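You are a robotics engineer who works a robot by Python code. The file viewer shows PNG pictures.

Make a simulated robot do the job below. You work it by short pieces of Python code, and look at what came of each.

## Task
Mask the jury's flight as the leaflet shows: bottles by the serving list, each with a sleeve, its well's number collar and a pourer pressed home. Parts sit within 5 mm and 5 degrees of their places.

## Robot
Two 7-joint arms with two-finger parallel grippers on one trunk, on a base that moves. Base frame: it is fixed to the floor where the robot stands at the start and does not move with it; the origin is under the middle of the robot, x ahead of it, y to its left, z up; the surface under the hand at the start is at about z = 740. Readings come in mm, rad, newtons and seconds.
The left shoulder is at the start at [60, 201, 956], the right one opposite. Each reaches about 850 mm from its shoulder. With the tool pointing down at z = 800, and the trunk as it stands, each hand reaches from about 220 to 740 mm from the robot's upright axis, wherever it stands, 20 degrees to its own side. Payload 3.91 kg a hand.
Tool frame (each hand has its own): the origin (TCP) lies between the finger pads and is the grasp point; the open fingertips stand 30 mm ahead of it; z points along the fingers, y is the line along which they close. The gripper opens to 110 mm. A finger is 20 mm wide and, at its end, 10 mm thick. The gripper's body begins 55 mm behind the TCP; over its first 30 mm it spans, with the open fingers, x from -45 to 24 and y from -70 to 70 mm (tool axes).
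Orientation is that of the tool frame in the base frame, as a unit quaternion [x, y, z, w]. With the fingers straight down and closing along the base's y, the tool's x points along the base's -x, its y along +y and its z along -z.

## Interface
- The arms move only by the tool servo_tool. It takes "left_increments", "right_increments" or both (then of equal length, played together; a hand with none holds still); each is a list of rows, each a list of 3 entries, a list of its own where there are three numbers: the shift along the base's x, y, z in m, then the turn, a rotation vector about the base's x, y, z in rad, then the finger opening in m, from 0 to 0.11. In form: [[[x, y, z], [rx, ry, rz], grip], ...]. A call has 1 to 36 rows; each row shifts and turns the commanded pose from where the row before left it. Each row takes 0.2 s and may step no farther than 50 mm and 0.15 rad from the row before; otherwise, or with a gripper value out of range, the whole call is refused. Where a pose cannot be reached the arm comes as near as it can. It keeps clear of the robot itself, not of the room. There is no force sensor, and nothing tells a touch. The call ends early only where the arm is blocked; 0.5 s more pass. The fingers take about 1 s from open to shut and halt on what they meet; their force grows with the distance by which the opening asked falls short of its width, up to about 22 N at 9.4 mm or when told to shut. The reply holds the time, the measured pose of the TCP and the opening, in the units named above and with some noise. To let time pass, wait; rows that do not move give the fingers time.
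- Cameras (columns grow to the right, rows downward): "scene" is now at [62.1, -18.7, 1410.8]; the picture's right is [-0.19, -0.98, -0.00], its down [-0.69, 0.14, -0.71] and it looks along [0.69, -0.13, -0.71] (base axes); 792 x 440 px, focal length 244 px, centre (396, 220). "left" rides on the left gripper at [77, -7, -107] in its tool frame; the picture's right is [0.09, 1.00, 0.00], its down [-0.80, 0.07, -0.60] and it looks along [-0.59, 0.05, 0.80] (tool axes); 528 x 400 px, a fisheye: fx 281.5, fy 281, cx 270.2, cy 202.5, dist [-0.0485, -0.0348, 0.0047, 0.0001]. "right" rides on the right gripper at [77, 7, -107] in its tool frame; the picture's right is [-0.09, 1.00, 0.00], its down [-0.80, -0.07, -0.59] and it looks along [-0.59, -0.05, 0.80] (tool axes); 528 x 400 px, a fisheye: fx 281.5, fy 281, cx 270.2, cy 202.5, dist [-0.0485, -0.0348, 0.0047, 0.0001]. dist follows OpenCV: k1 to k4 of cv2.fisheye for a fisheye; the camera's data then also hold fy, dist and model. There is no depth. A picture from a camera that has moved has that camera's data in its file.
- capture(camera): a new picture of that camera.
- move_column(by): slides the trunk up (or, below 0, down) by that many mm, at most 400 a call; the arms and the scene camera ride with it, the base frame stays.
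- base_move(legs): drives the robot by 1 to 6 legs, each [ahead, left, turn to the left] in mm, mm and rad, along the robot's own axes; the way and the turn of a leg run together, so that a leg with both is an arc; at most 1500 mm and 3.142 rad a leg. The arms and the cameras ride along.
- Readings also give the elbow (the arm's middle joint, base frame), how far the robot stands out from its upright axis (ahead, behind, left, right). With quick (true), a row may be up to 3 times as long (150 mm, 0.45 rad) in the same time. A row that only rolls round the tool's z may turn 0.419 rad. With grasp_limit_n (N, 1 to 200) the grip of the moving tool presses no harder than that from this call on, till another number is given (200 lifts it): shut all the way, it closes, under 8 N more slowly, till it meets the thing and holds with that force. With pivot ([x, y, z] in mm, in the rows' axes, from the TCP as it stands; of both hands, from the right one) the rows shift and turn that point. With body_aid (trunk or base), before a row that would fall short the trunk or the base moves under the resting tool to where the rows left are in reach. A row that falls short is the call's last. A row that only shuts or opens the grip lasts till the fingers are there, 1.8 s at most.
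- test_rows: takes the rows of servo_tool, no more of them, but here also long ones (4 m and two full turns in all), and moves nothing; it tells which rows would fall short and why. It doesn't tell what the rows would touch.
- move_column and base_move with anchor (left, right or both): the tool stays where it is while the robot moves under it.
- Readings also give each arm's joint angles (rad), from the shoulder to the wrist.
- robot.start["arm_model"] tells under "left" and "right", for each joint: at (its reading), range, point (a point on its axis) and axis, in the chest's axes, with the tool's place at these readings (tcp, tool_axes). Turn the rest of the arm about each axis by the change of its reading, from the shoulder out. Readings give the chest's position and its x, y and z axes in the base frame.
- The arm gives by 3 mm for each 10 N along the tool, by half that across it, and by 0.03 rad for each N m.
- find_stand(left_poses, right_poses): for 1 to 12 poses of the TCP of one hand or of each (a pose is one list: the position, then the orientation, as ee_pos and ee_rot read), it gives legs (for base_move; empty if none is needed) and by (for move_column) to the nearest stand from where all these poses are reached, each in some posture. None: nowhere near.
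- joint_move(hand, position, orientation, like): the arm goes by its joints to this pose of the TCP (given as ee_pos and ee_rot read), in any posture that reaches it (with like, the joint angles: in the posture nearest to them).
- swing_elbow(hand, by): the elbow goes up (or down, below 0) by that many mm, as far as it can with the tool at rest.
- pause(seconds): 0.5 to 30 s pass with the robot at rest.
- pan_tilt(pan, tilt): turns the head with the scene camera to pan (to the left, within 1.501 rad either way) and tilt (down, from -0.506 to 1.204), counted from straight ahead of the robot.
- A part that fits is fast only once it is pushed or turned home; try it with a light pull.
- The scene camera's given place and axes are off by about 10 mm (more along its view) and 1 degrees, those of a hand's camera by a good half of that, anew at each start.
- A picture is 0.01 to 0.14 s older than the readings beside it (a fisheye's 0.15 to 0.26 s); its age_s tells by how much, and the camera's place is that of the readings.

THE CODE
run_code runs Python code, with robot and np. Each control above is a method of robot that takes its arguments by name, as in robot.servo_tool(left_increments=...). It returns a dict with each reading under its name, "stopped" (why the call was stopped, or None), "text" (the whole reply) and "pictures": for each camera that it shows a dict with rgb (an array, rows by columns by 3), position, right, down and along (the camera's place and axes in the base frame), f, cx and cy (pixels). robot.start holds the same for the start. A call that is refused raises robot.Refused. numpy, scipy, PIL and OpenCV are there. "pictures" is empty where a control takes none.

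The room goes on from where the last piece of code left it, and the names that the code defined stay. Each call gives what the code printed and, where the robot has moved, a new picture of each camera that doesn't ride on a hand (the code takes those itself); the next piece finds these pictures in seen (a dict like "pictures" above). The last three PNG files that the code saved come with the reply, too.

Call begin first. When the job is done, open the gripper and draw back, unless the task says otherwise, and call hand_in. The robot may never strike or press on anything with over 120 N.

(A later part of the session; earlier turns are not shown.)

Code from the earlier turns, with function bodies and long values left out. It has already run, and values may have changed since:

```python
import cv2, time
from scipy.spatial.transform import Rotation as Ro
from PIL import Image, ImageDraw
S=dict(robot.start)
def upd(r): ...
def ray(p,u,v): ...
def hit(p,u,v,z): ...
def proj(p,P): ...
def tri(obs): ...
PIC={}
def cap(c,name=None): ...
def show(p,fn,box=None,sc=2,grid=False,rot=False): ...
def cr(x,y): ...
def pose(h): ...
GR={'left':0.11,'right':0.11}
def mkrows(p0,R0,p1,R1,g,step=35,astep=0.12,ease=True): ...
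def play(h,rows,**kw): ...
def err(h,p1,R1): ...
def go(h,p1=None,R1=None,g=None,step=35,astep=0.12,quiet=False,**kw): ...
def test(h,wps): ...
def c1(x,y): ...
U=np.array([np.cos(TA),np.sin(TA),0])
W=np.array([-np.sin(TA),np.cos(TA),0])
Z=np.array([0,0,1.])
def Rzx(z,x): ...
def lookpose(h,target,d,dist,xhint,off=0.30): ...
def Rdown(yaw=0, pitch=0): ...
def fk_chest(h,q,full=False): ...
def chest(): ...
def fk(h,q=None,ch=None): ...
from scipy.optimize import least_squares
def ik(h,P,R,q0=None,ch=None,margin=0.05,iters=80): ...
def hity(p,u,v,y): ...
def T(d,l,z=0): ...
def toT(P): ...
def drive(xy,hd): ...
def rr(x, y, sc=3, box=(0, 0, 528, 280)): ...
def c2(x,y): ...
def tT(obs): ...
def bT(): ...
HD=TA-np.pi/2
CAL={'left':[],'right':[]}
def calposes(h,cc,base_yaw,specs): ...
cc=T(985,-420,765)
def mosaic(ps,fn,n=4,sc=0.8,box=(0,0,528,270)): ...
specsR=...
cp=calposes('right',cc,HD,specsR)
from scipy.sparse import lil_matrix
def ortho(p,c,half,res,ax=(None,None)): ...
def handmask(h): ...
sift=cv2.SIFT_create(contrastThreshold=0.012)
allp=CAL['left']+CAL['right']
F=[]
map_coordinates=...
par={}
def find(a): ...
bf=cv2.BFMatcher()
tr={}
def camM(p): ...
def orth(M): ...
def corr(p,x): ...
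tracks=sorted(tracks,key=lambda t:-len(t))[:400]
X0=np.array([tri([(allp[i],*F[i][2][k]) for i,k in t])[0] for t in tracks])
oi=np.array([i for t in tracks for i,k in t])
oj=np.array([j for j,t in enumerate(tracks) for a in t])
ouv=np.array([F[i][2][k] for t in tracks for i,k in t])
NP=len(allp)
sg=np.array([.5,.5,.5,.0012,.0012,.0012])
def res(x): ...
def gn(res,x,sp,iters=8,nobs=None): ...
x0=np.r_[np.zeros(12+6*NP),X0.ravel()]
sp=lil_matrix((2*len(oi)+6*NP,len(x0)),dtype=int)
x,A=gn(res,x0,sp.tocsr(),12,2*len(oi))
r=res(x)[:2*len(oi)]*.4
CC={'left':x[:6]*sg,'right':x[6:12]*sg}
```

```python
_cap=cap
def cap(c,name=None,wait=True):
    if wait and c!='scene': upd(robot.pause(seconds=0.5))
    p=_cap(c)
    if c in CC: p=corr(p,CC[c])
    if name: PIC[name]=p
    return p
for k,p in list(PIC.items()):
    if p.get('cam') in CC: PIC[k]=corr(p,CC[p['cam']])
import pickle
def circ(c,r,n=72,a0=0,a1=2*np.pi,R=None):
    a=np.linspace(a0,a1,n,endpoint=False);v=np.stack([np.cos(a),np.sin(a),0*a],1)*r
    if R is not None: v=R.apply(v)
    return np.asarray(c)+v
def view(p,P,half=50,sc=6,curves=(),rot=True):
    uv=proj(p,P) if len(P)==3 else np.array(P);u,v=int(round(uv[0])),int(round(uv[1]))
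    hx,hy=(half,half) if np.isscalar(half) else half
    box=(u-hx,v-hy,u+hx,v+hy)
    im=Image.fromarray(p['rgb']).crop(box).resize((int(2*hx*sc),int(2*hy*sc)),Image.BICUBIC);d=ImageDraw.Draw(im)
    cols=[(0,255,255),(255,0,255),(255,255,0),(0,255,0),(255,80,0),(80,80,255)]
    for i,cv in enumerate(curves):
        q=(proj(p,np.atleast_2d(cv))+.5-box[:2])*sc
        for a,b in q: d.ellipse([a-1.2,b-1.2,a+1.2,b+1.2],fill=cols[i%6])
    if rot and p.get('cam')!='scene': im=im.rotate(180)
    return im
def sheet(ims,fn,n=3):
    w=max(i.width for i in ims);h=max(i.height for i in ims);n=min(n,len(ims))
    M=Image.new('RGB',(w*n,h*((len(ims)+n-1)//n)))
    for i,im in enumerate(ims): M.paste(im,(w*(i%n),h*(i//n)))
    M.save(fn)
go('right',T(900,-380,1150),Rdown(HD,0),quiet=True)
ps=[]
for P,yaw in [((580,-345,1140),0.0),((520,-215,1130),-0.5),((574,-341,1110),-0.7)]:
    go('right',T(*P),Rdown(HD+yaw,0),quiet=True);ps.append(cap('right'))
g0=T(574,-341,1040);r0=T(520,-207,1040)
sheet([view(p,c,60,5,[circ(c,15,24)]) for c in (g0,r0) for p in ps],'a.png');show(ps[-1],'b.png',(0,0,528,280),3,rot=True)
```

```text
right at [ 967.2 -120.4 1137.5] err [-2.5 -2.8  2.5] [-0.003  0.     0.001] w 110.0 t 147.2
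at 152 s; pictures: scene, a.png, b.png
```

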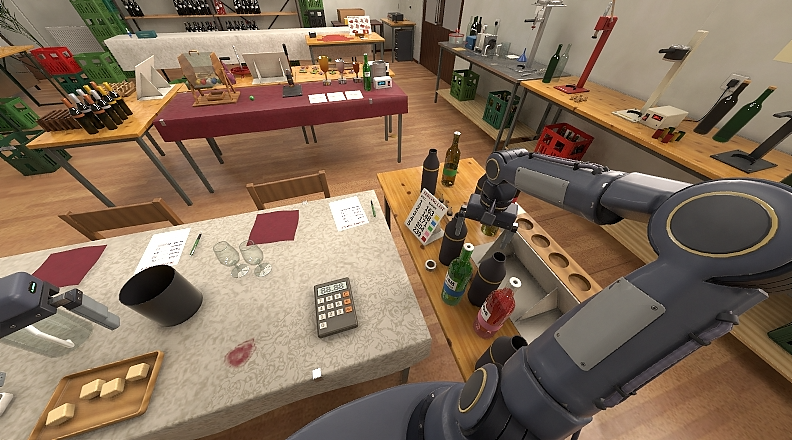

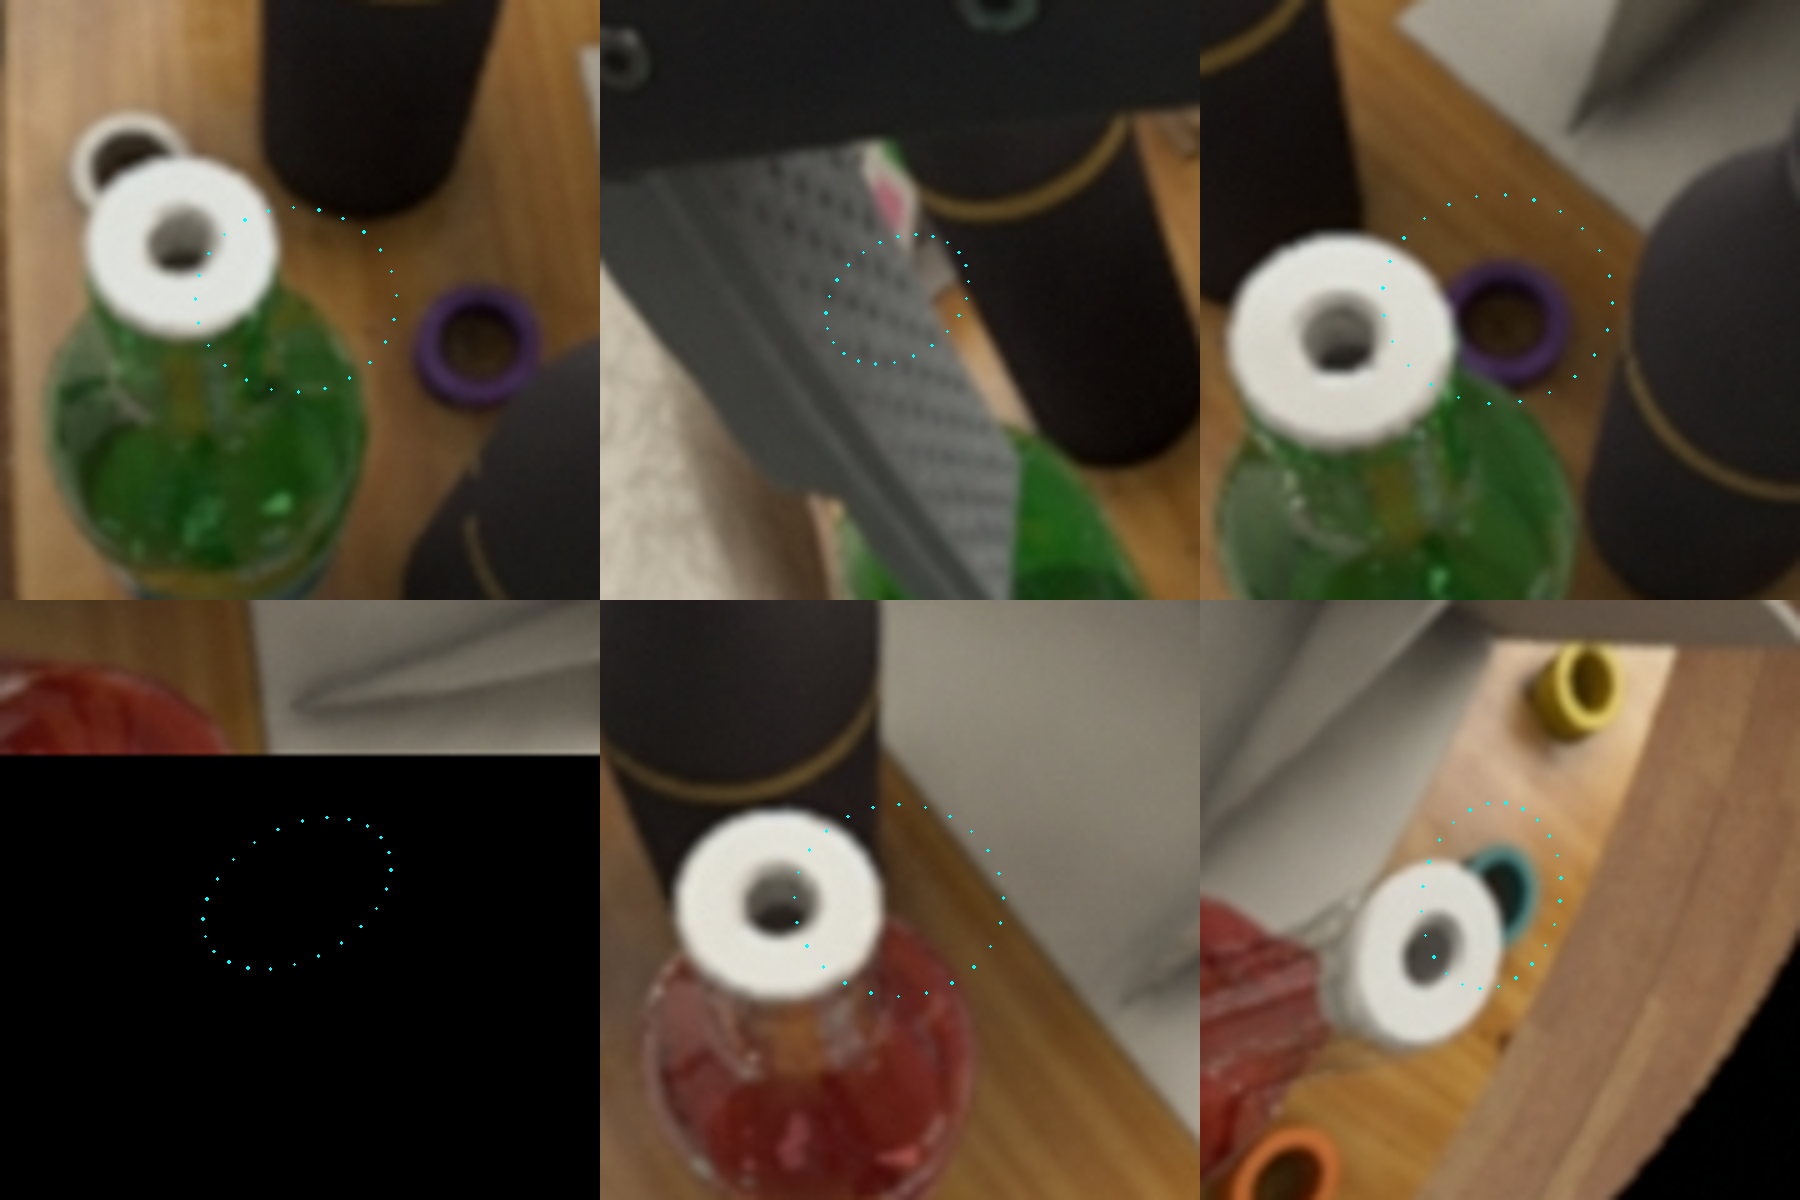

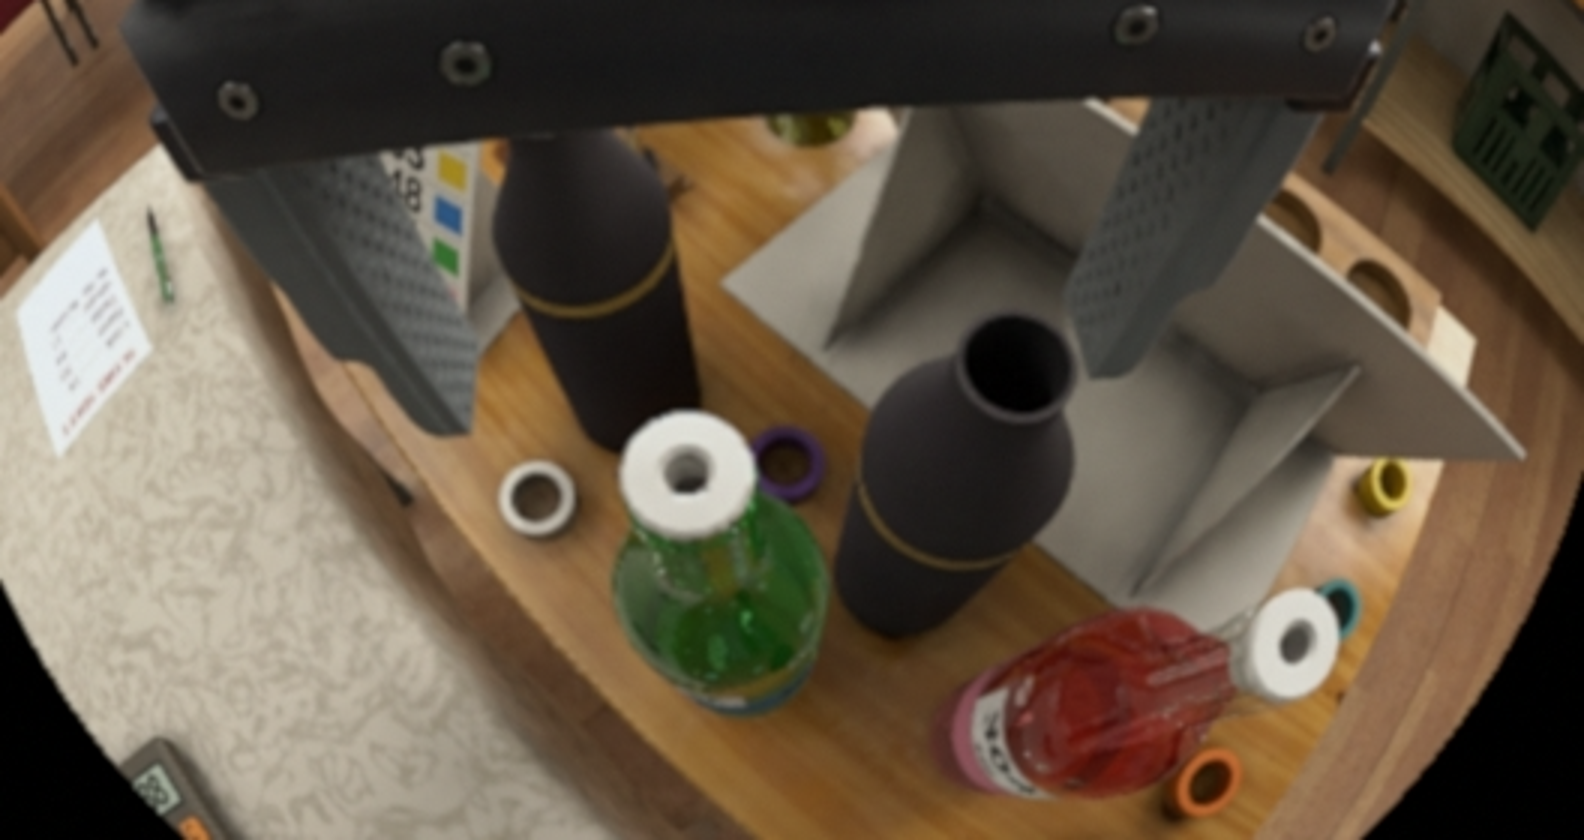

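```python
from scipy.ndimage import gaussian_filter
def gray(p): return p['rgb'].astype(float).mean(2)
def white(p): return p['rgb'].astype(float).min(2)
def edgepts(p,img,c,r,pol,srch,n=60,R=None,arc=None,thr=3):
    P=circ(c,r,n,R=R);P2=circ(c,r+.5,n,R=R)
    uv=proj(p,P);tn=np.roll(uv,-1,0)-np.roll(uv,1,0);nr=np.stack([tn[:,1],-tn[:,0]],1);nr/=np.linalg.norm(nr,axis=1)[:,None]
    nr*=np.sign(((proj(p,P2)-uv)*nr).sum(1))[:,None]
    s=np.arange(-srch-1,srch+1.01,.25);Q=uv[:,None]+s[None,:,None]*nr[:,None]
    if img.ndim==2: img=img[...,None]
    I=np.stack([map_coordinates(img[...,k],[Q[...,1],Q[...,0]],order=1,mode='nearest') for k in range(img.shape[2])],-1)
    g=(I[:,8:]-I[:,:-8]);g=g[...,0]*pol if pol else np.linalg.norm(g,axis=-1);ss=s[4:-4]
    k=g.argmax(1);ok=(g.max(1)>thr)&(k>0)&(k<len(ss)-1)
    off=np.zeros(n)
    for i in range(n):
        a=max(0,k[i]-6);b=k[i]+7;w=np.clip(g[i,a:b]-.6*g[i,k[i]],0,None);off[i]=(w*ss[a:b]).sum()/max(w.sum(),1e-9)
    if arc is not None:
        v=P-c;v/=np.linalg.norm(v,axis=1)[:,None];dc=p['position']-c;dc[2]=0;dc/=np.linalg.norm(dc);cs=v@dc
        ok&=(cs>=arc[0])&(cs<=arc[1])
    ok&=(uv[:,1]>2)&(uv[:,1]<p['rgb'].shape[0]-2)
    if 'mask' in p: ok&=p['mask'][np.clip(uv[:,1].astype(int),0,399),np.clip(uv[:,0].astype(int),0,527)]>0
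    return uv+nr*off[:,None],nr,ok
def fitc(ps,c,rings,fz=True,fr=True,srchs=(5,3,2),R=None,verbose=True):
    # rings: list of dict(r,pol,fn,dz,arc)
    c=np.array(c,float);rs=np.array([g['r'] for g in rings],float);ims=[[g.get('fn',gray)(p) for g in rings] for p in ps]
    up=Z if R is None else R.apply(Z)
    for sr in srchs:
        E=[[edgepts(p,ims[i][k],c+up*g.get('dz',0),rs[k],g['pol'],min(sr,g.get('ms',99)),R=R,arc=g.get('arc'),thr=g.get('thr',3)) for k,g in enumerate(rings)] for i,p in enumerate(ps)]
        def f(x):
            o=[]
            for i,p in enumerate(ps):
                for k,g in enumerate(rings):
                    e,nr,ok=E[i][k];o.append((((proj(p,circ(x[:3]+up*g.get('dz',0),x[3+k],60,R=R))-e)*nr).sum(1))[ok])
            return np.r_[np.concatenate(o),(x[2]-c[2])*(0 if fz else 100),(x[3:]-rs)*(0.01 if fr else 100)]
        so=least_squares(f,np.r_[c,rs],loss='cauchy',f_scale=0.4);c=so.x[:3];rs=so.x[3:]
    if verbose: print('T',np.round(toT(c),1),'r',np.round(rs,2),'n',len(so.fun),'med',round(np.median(abs(so.fun)),2),'inl',round((abs(so.fun)<.7).mean(),2))
    return c,rs
def vpx(p,P,x,y,half=60,sc=5):
    uv=np.round(proj(p,P)); x%=2*half*sc; y%=2*half*sc
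    return uv[0]+half-x/sc-.5, uv[1]+half-y/sc-.5
TOP=[dict(r=15,pol=-1,fn=white,arc=(-1,0.2),thr=20),dict(r=5.6,pol=1,fn=white,thr=15)]
gc=tri([(ps[0],*vpx(ps[0],g0,182,243)),(ps[2],*vpx(ps[2],g0,1340,335)),(PIC['l9'],*rr(707,183))]);print(toT(gc[0]),gc[1])
gc,_=fitc([ps[0],ps[2]],gc[0],TOP)
rc=tri([(ps[1],*vpx(ps[1],r0,780,903)),(ps[2],*vpx(ps[2],r0,1430,950))]);print(toT(rc[0]),rc[1])
rc,_=fitc([ps[1],ps[2]],rc[0],TOP)
sheet([view(p,c,30,8,[circ(c,15,24),circ(c,5.6,12)]) for p,c in [(ps[0],gc),(ps[2],gc),(PIC['l9'],gc),(ps[1],rc),(ps[2],rc),(PIC['l9'],rc)]],'a.png')
def unwrap(p,c,r,z0,z1,res=0.5):
    a=np.radians(np.arange(-180,180,0.5));zz=np.arange(z1,z0,-res)
    # angle 0 = facing the table front (-U), growing anticlockwise from above
    G=np.array([c[0],c[1],0])+r*(np.cos(a)[None,:,None]*-U+np.sin(a)[None,:,None]*-W)+zz[:,None,None]*Z
    uv=proj(p,G).astype(np.float32);im=cv2.remap(p['rgb'],uv[...,0],uv[...,1],cv2.INTER_CUBIC)
    nrm=(np.cos(a)[:,None]*-U+np.sin(a)[:,None]*-W);vis=((p['position']-G[0])*nrm).sum(1)>0
    im[:,~vis]=0
    im=Image.fromarray(im).resize((1440,len(zz)*2));d=ImageDraw.Draw(im)
    for t in range(-180,180,10): d.line([((t+180)*4,0),((t+180)*4,8)],fill=(0,255,255));d.text(((t+180)*4+2,8),str(t),fill=(0,255,255))
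    return im
sheet([unwrap(PIC['l9'],c,37.5,800,920) for c in (gc,rc)],'b.png',1)
```

```text
[ 591.681 -348.377 1046.228] [array([ 2. , -1.1]), array([-3.2,  0.8]), array([1.5, 0.3])]
T [ 590.5 -355.  1031.8] r [14.91  5.49] n 187 med 0.36 inl 0.82
[ 535.086 -214.935 1043.095] [array([ 0.1, -0.2]), array([-0.1,  0.3])]
T [ 535.1 -215.  1043.4] r [14.45  5.1 ] n 191 med 0.35 inl 0.73
at 152 s; pictures: a.png, b.png
```

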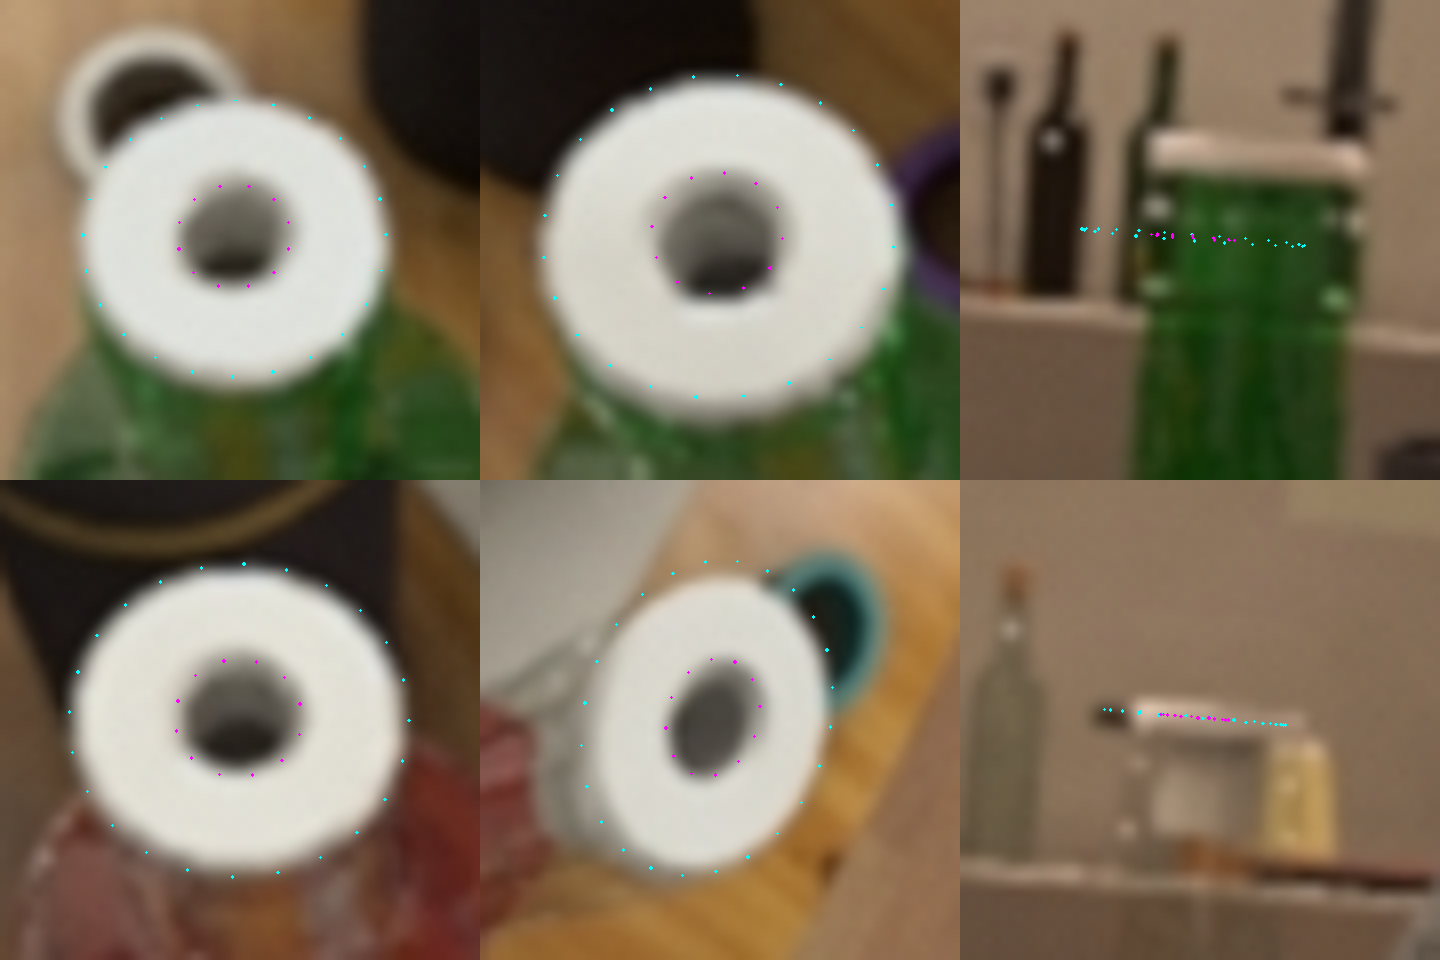

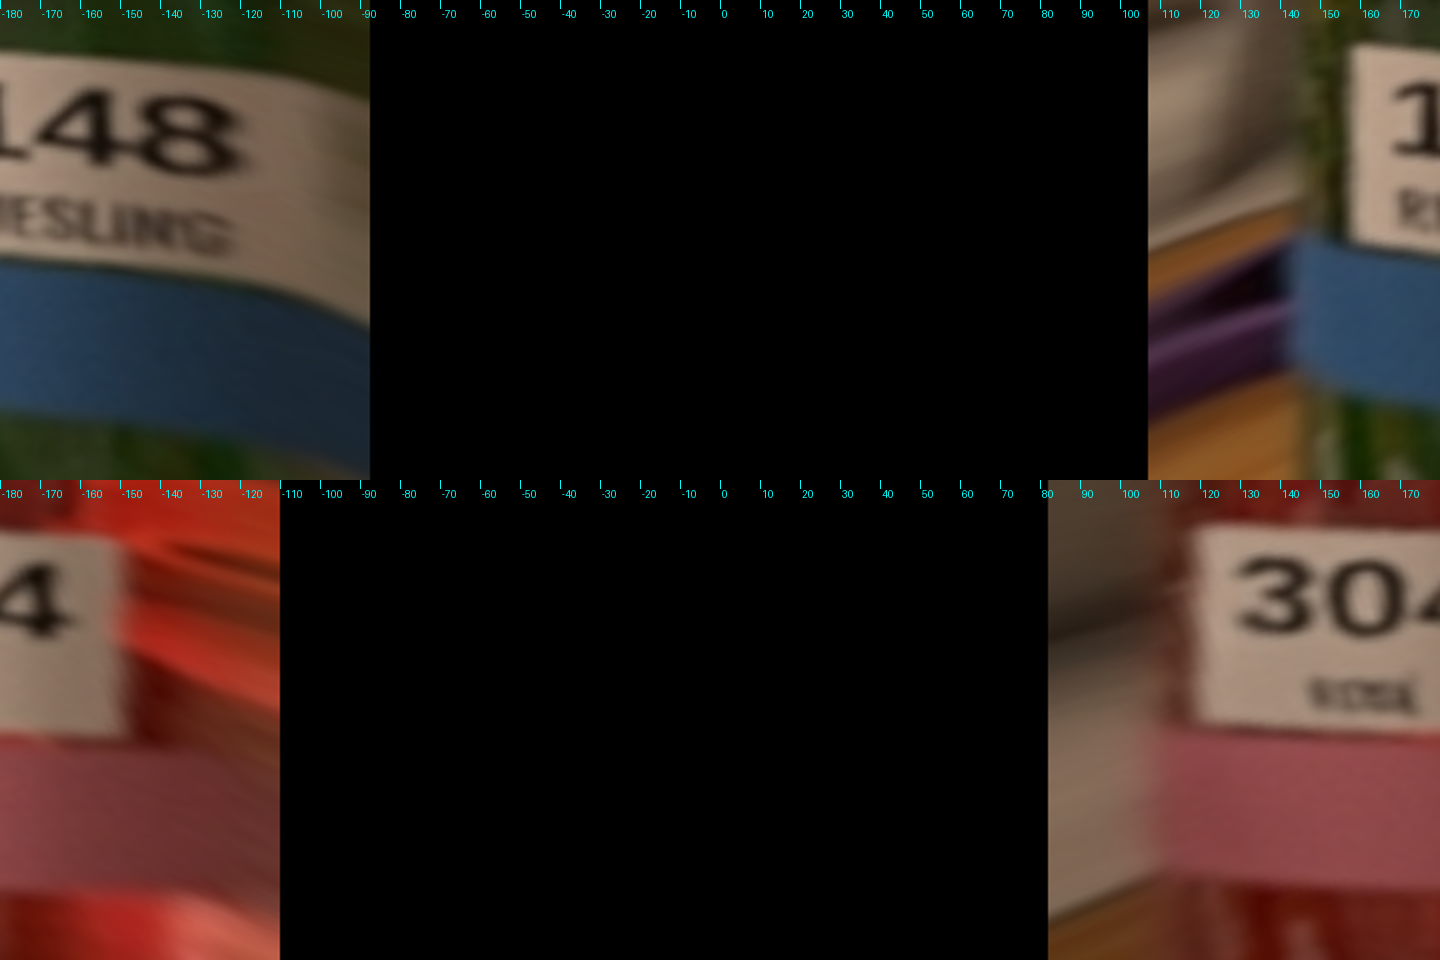

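```python
TOP=[dict(r=14.5,pol=-1,fn=white,arc=(-1,0.2),thr=20),dict(r=5.3,pol=1,fn=white,thr=15)]
gc=T(591,-349,1044)
for p in [ps[0],ps[2]]:
    c,_=fitc([p],gc,TOP,fz=False,fr=False)
    st=p['state'];R=Ro.from_quat(st['right_ee_rot']);print(R.inv().apply(p['position']-st['right_ee_pos']),R.inv().apply(p['along']),p['age_s'])
for P,yaw in [((591,-349,1090),-0.7),((591,-349,1090),0.3),((591,-349,1090),-1.6),((591,-349,1140),-0.7)]:
    go('right',T(*P),Rdown(HD+yaw,0),quiet=True);p=cap('right');ps.append(p)
    c,_=fitc([p],gc,TOP,fz=False,fr=False,srchs=(8,4,2))
fitc([ps[0]]+ps[2:],gc,TOP)
sheet([view(p,gc,40,6,[circ(gc,14.5,24),circ(gc,5.3,12)]) for p in [ps[0]]+ps[2:]],'a.png')
```

```text
T [ 590.2 -350.2 1044. ] r [14.5  5.3] n 97 med 0.4 inl 0.87
[  70.238    4.945 -102.112] [-0.6   -0.051  0.798] 0.202
T [ 592.9 -350.  1044. ] r [14.5  5.3] n 97 med 0.52 inl 0.66
[  70.583    7.041 -102.822] [-0.599 -0.05   0.799] 0.19
T [ 590.8 -351.1 1044. ] r [14.5  5.3] n 97 med 0.65 inl 0.52
T [ 591.4 -350.6 1044. ] r [14.5  5.3] n 96 med 0.54 inl 0.62
T [ 593.3 -350.9 1044. ] r [14.5  5.3] n 97 med 0.55 inl 0.57
T [ 592.3 -350.6 1044. ] r [14.5  5.3] n 97 med 0.37 inl 0.74
T [ 591.7 -351.1 1042.7] r [14.18  5.09] n 503 med 0.55 inl 0.6
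at 163 s; pictures: scene, a.png
```

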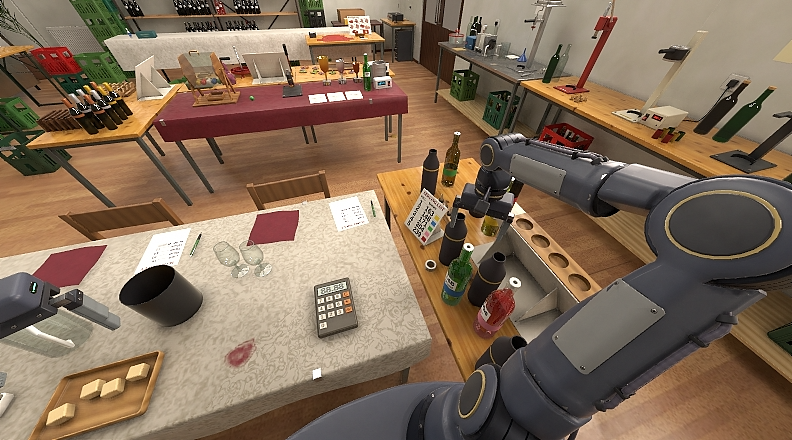

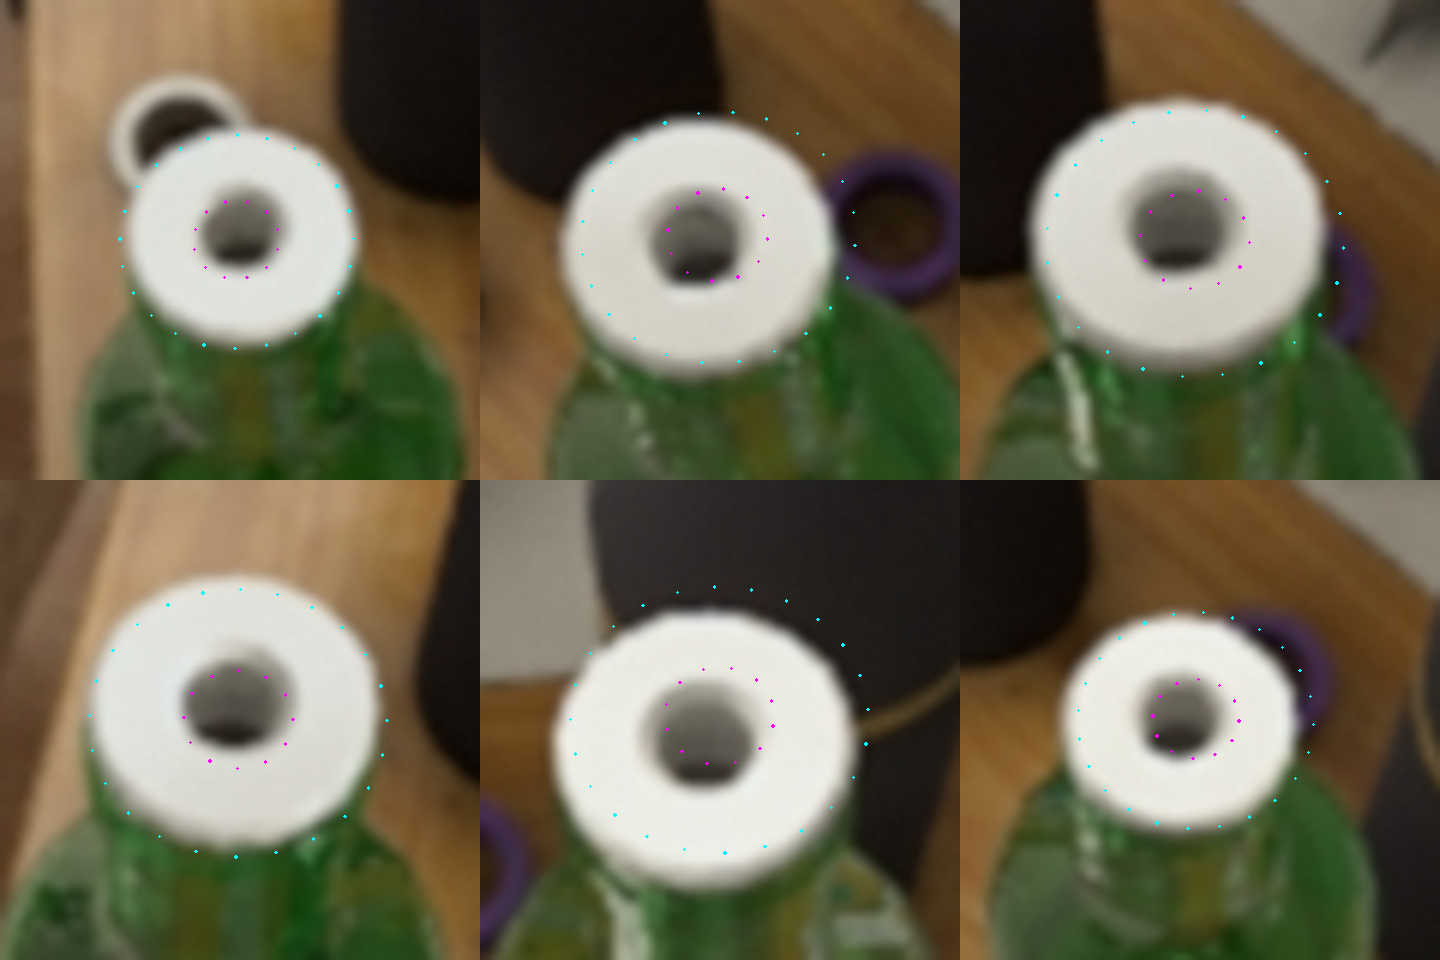

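```python
t0=time.time()
L=[robot.capture(camera='right') for i in range(12)]
print(time.time()-t0,L[0]['text'])
A=np.array([np.r_[l['pictures']['right']['position'],l['pictures']['right']['along']] for l in L]);print(A.std(0)*[1,1,1,1e3,1e3,1e3]);print(A[:4])
t0=time.time()
L=[robot.pause(seconds=0.5) for i in range(12)];print(time.time()-t0)
A=np.array([np.r_[l['right_ee_pos'],l['robot x, y, heading'],l['chest position'],l['right_width']] for l in L]);print(A.std(0));print(A[:6])
A=np.array([l['right_joint angles'] for l in L]);print(A.std(0)*1e3)
A=np.array([l['right_ee_rot'] for l in L]);print(A.std(0)*2e3)
```

```text
17.944255590438843 taken
[0. 0. 0. 0. 0. 0.]
[[1039.3    -85.9   1246.6     -0.486   -0.333   -0.808]
 [1039.3    -85.9   1246.6     -0.486   -0.333   -0.808]
 [1039.3    -85.9   1246.6     -0.486   -0.333   -0.808]
 [1039.3    -85.9   1246.6     -0.486   -0.333   -0.808]]
4.260068416595459
[0.    0.    0.028 0.    0.043 0.    0.    0.    0.    0.   ]
[[ 976.1   -130.    1140.    1404.5    220.9     -1.749 1405.7    217.7   1136.7    110.   ]
 [ 976.1   -130.    1140.1   1404.5    220.9     -1.749 1405.7    217.7   1136.7    110.   ]
 [ 976.1   -130.    1140.1   1404.5    220.8     -1.749 1405.7    217.7   1136.7    110.   ]
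 [ 976.1   -130.    1140.1   1404.5    220.8     -1.749 1405.7    217.7   1136.7    110.   ]
 [ 976.1   -130.    1140.1   1404.5    220.8     -1.749 1405.7    217.7   1136.7    110.   ]
 [ 976.1   -130.    1140.1   1404.5    220.9     -1.749 1405.7    217.7   1136.7    110.   ]]
[0. 0. 0. 0. 0. 0. 0.]
[0. 0. 0. 0.]
at 169 s; pictures: scene
```

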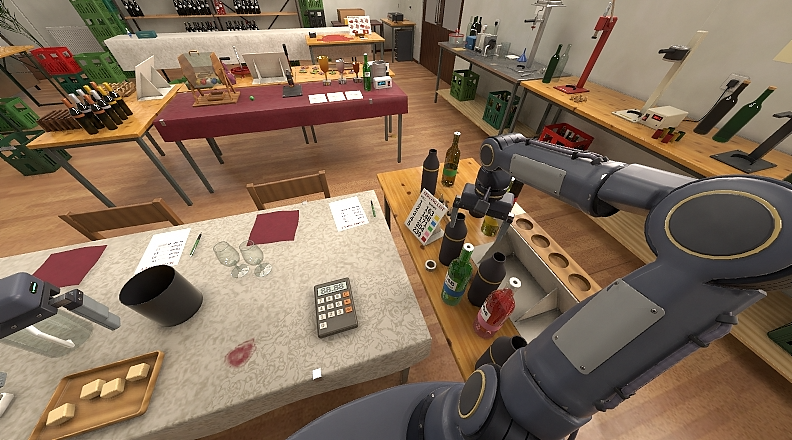

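```python
MOUNT={}
for h in ['left','right']:
    rows=[]
    for i,p in enumerate(allp):
        if p['cam']!=h: continue
        q=corr(p,CC[h]+x[12+6*i:18+6*i]*sg);pc=corr(p,CC[h]);st=p['state']
        Rt=Ro.from_quat(st[h+'_ee_rot']);Pt=np.array(st[h+'_ee_pos'])
        Pf,Tf,_=fk(h,st[h+'_joint angles'],(np.array(st['chest position']),np.array(st['chest axes']).T))
        Rq=Ro.from_matrix(camM(q));Rc=Ro.from_matrix(camM(pc))
        rows.append((q['position'],Rq,pc['position'],Rc,Pt,Rt,Pf,Ro.from_matrix(orth(Tf))))
    Rm=Ro.concatenate([r[5].inv()*r[1] for r in rows]).mean();tm=np.mean([r[5].inv().apply(r[0]-r[4]) for r in rows],0)
    MOUNT[h]=(tm,Rm);print(h,tm,Rm.as_matrix().T)
    Ec=[];Et=[];Ef=[]
    for r in rows:
        Rtrue=r[1]*Rm.inv();Ptrue=r[0]-Rtrue.apply(tm)
        Ec.append(np.r_[r[2]-r[0],(r[3]*r[1].inv()).as_rotvec()*1e3]);Et.append(np.r_[r[4]-Ptrue,(r[5]*Rtrue.inv()).as_rotvec()*1e3]);Ef.append(np.r_[r[6]-Ptrue,(r[7]*Rtrue.inv()).as_rotvec()*1e3])
    for n,E in [('cam',Ec),('tcp',Et),('fk',Ef)]: print(n,'sd',np.std(E,0),'mean',np.mean(E,0))
    print('corr',np.corrcoef([(np.array(E)-np.mean(E,0))[:,:3].ravel() for E in(Ec,Et,Ef)]))
```

```text
left [ 71.656  -2.124 -98.374] [[ 0.101  0.995  0.002]
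 [-0.798  0.082 -0.597]
 [-0.594  0.059  0.803]]
cam sd [0.283 0.347 0.713 0.791 0.767 0.971] mean [-0.116 -0.075 -0.005  0.151  0.029 -0.054]
tcp sd [0.79  0.416 0.559 1.355 1.127 1.326] mean [-0.005 -0.379 -0.048  0.154 -0.018 -0.043]
fk sd [0.729 0.529 0.374 1.114 0.915 1.217] mean [ 0.706  0.387  1.07  -1.286  0.755 -0.327]
corr [[ 1.     0.091 -0.13 ]
 [ 0.091  1.     0.254]
 [-0.13   0.254  1.   ]]
right [  69.219    7.35  -102.558] [[-0.093  0.996 -0.007]
 [-0.795 -0.079 -0.601]
 [-0.599 -0.051  0.799]]
cam sd [0.388 0.64  0.644 0.713 0.924 0.822] mean [ 0.116  0.075  0.005 -0.079 -0.106  0.058]
tcp sd [0.546 0.583 0.533 1.075 1.293 0.962] mean [-0.099 -0.309 -0.038  0.439 -0.341 -0.052]
fk sd [0.624 0.543 0.62  1.318 1.031 0.794] mean [ 1.148  0.2    0.912 -1.01   0.467 -0.38 ]
corr [[ 1.    -0.332  0.3  ]
 [-0.332  1.    -0.16 ]
 [ 0.3   -0.16   1.   ]]
at 169 s; pictures: none, as the robot has not moved
```

```python
def cap(c,name=None,wait=True):
    if wait and c!='scene': upd(robot.pause(seconds=0.5))
    p=_cap(c)
    if c in CC:
        p=corr(p,CC[c]);tm,Rm=MOUNT[c]
        Rc=Ro.from_matrix(camM(p))*Rm.inv();Pt,Rt=pose(c)
        R=Ro.concatenate([Rc,Rt]).mean([.6,.4]);P=.5*(p['position']-R.apply(tm))+.5*Pt
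        p['position']=P+R.apply(tm);p['right'],p['down'],p['along']=(R*Rm).as_matrix().T;p['P']=P;p['R']=R
    if name: PIC[name]=p
    return p
gc=T(591.7,-350.8,1043.5)
def unwrap(p,c,r,z0,z1,res=0.5,mid=None):
    dc=p['position']-c
    if mid is None: mid=np.round(np.degrees(np.arctan2(dc@-W,dc@-U))/10)*10
    a=np.radians(np.arange(mid-90,mid+90,0.25));zz=np.arange(z1,z0,-res)
    G=np.array([c[0],c[1],0])+r*(np.cos(a)[None,:,None]*-U+np.sin(a)[None,:,None]*-W)+zz[:,None,None]*Z
    uv=proj(p,G).astype(np.float32);im=cv2.remap(p['rgb'],uv[...,0],uv[...,1],cv2.INTER_CUBIC)
    im=Image.fromarray(im);d=ImageDraw.Draw(im)
    for t in range(-90,90,10): d.line([((t+90)*4,0),((t+90)*4,8)],fill=(0,255,255));d.text(((t+90)*4+2,8),str(int(t+mid)),fill=(0,255,255))
    return im
def side(p,c,hw,z0,z1,res=0.25,st=10):
    dc=np.asarray(c)-p['position'];dc[2]=0;dc/=np.linalg.norm(dc);e=np.cross(dc,Z)
    a=np.arange(-hw,hw,res);zz=np.arange(z1,z0,-res)
    G=np.array([c[0],c[1],0])+a[None,:,None]*e+zz[:,None,None]*Z
    uv=proj(p,G).astype(np.float32);im=Image.fromarray(cv2.remap(p['rgb'],uv[...,0],uv[...,1],cv2.INTER_CUBIC));d=ImageDraw.Draw(im)
    for z in range(int(z0//st+1)*st,int(z1),st): y=(z1-z)/res;d.line([(0,y),(8,y)],fill=(0,255,255));d.text((10,y-5),str(z),fill=(0,255,255))
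    for t in range(-int(hw//st)*st,int(hw),st): xx=(t+hw)/res;d.line([(xx,0),(xx,8)],fill=(0,255,255));d.text((xx+2,8),str(t),fill=(0,255,255))
    return im
sheet([unwrap(PIC['l9'],c,37.5,800,920) for c in (gc,rc)],'b.png',2)
sl4=tri([(ps[2],*rr(1017,367)),(PIC['l9'],*rr(790,303))]);print(toT(sl4[0]),sl4[1])
sheet([side(PIC['l9'],c,55,850,1060) for c in (gc,rc,sl4[0])],'a.png')
```

```text
[ 494.853 -318.755  994.881] [array([-1.5, -1.2]), array([1.2, 0.2])]
at 169 s; pictures: b.png, a.png
```

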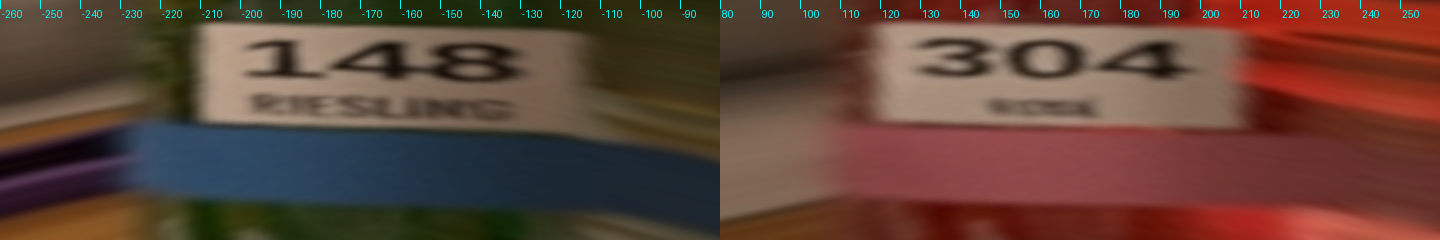

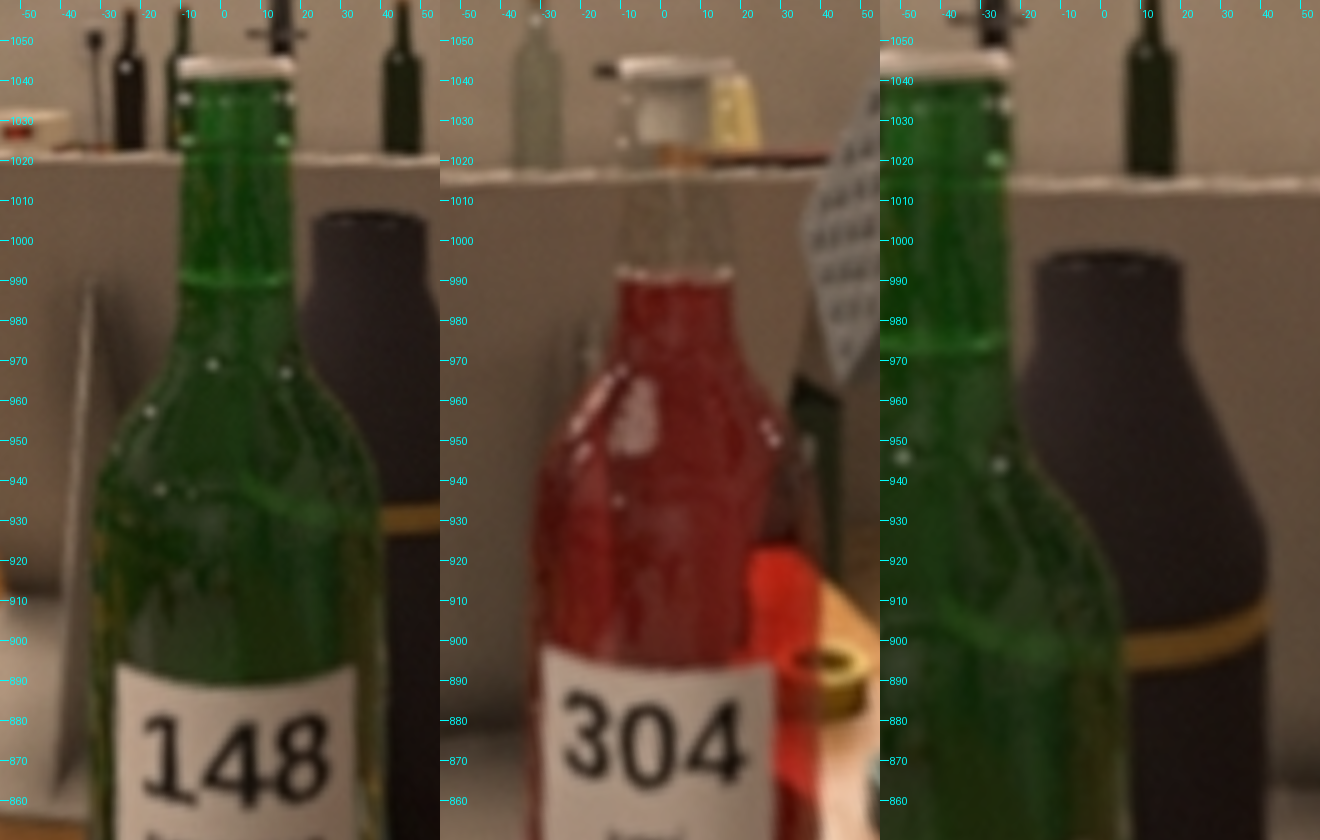

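```python
def grip(h,g,**kw):
    GR[h]=g
    r=upd(robot.servo_tool(**{h+'_increments':[[[0,0,0],[0,0,0],g]]},**kw));return S[h+'_width']
def fine(h,P,R,tol=1.0,n=2,**kw):
    for i in range(n):
        e,a=err(h,P,R)
        if np.linalg.norm(e)<tol and np.linalg.norm(a)<0.006: break
        go(h,P,R,quiet=True,**kw)
    e,a=err(h,P,R);print(h,'T',np.round(toT(pose(h)[0]),1),'err',np.round(e,1),np.round(a,3),'w',S[h+'_width'])
def intool(p,X): return p['R'].inv().apply(np.asarray(X)-p['P'])
Rg=Rdown(HD-0.7,0)
go('right',gc+[0,0,45],Rg,g=0.06,quiet=True);fine('right',gc+[0,0,45],Rg)
go('right',gc+[0,0,-22],Rg,step=15,quiet=True);fine('right',gc+[0,0,-22],Rg)
p=cap('right');pa=p
print(grip('right',0.0))
pb=cap('right')
go('right',pose('right')[0]+[0,0,15],Rg,step=5)
pc=cap('right')
sheet([view(q,(270,150),(130,110),2.3) for q in (pa,pb,pc)],'a.png')
```

```text
right T [ 590.7 -350.7 1088.2] err [ 0.9 -0.2  0.3] [ 0.004 -0.001 -0.001] w 60.4
right T [ 589.5 -353.  1021. ] err [2.5 1.8 0.5] [-0.006  0.006 -0.001] w 60.4
29.5
right at [ 972.5 -132.6 1034.3] err [2.5 0.5 2.4] [-0.004 -0.006 -0.001] w 29.5 t 176.6
at 177 s; pictures: scene, a.png
```

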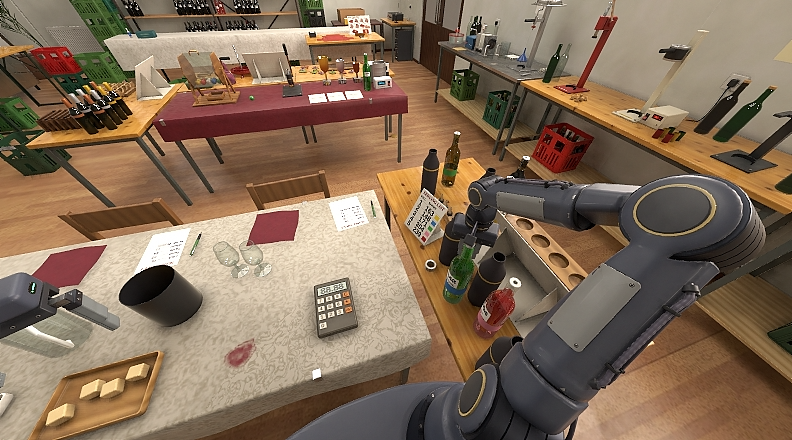

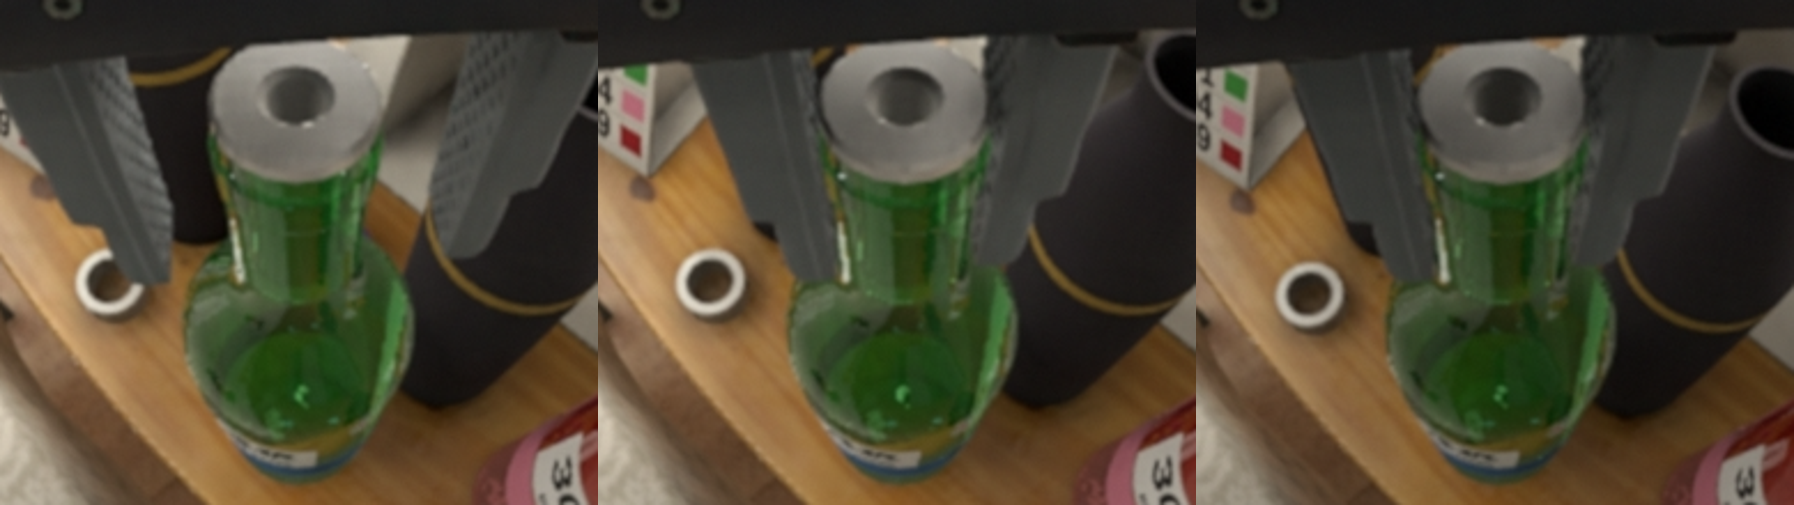

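```python
def toolframe(p):
    q=dict(p);h=p['cam'];tm,Rm=MOUNT[h];q['position']=tm+0;q['right'],q['down'],q['along']=Rm.as_matrix().T;return q
def heldtop(p,guess=(0,0,-22),r=14.4):
    # centre of a held bottle's top in tool axes, from the hole and the rim
    X=p['P']+p['R'].apply(guess)
    c,_=fitc([p],X,[dict(r=r,pol=-1,fn=white,arc=(-1,-0.3),thr=8),dict(r=5.3,pol=1,fn=white,thr=8)],fz=False,fr=False,srchs=(10,5,2),verbose=False)
    return intool(p,c)
upd(robot.pause(seconds=5));pd=cap('right')
print([heldtop(q) for q in (pa,pb,pc,pd)])
r=test('right',[(T(592,-351,1310),Rg),(T(620,-250,1320),Rg)])
```

```text
[array([  1.375,   0.697, -21.99 ]), array([  1.741,  -1.027, -21.986]), array([  1.69 ,  -1.046, -21.993]), array([  2.918,  -0.569, -21.998])]
every row is in reach
at 183 s; pictures: scene
```

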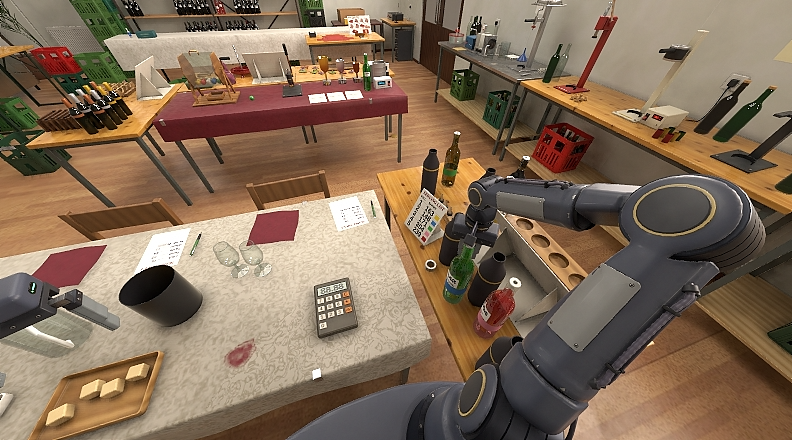

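```python
upd(robot.pause(seconds=10));pe=cap('right')
def shift(pa,pb,box):
    a=gray(pa)[box[1]:box[3],box[0]:box[2]].astype(np.float32);b=gray(pb)[box[1]:box[3],box[0]:box[2]].astype(np.float32)
    M=np.eye(2,3,dtype=np.float32)
    cc,M=cv2.findTransformECC(a,b,M,cv2.MOTION_TRANSLATION);return M[:,2].round(2)
print([shift(pb,q,(235,185,300,235)) for q in(pc,pd,pe)],heldtop(pe),S['right_width'],toT(pose('right')[0]))
sheet([view(q,(270,190),(70,70),4) for q in (pc,pd,pe)],'a.png')
```

```text
[array([ 0.43, -0.25], dtype=float32), array([ 0.35, -0.27], dtype=float32), array([ 0.4 , -0.29], dtype=float32)] [  2.712  -0.719 -21.996] 29.5 [ 589.088 -352.871 1034.1  ]
at 193 s; pictures: scene, a.png
```

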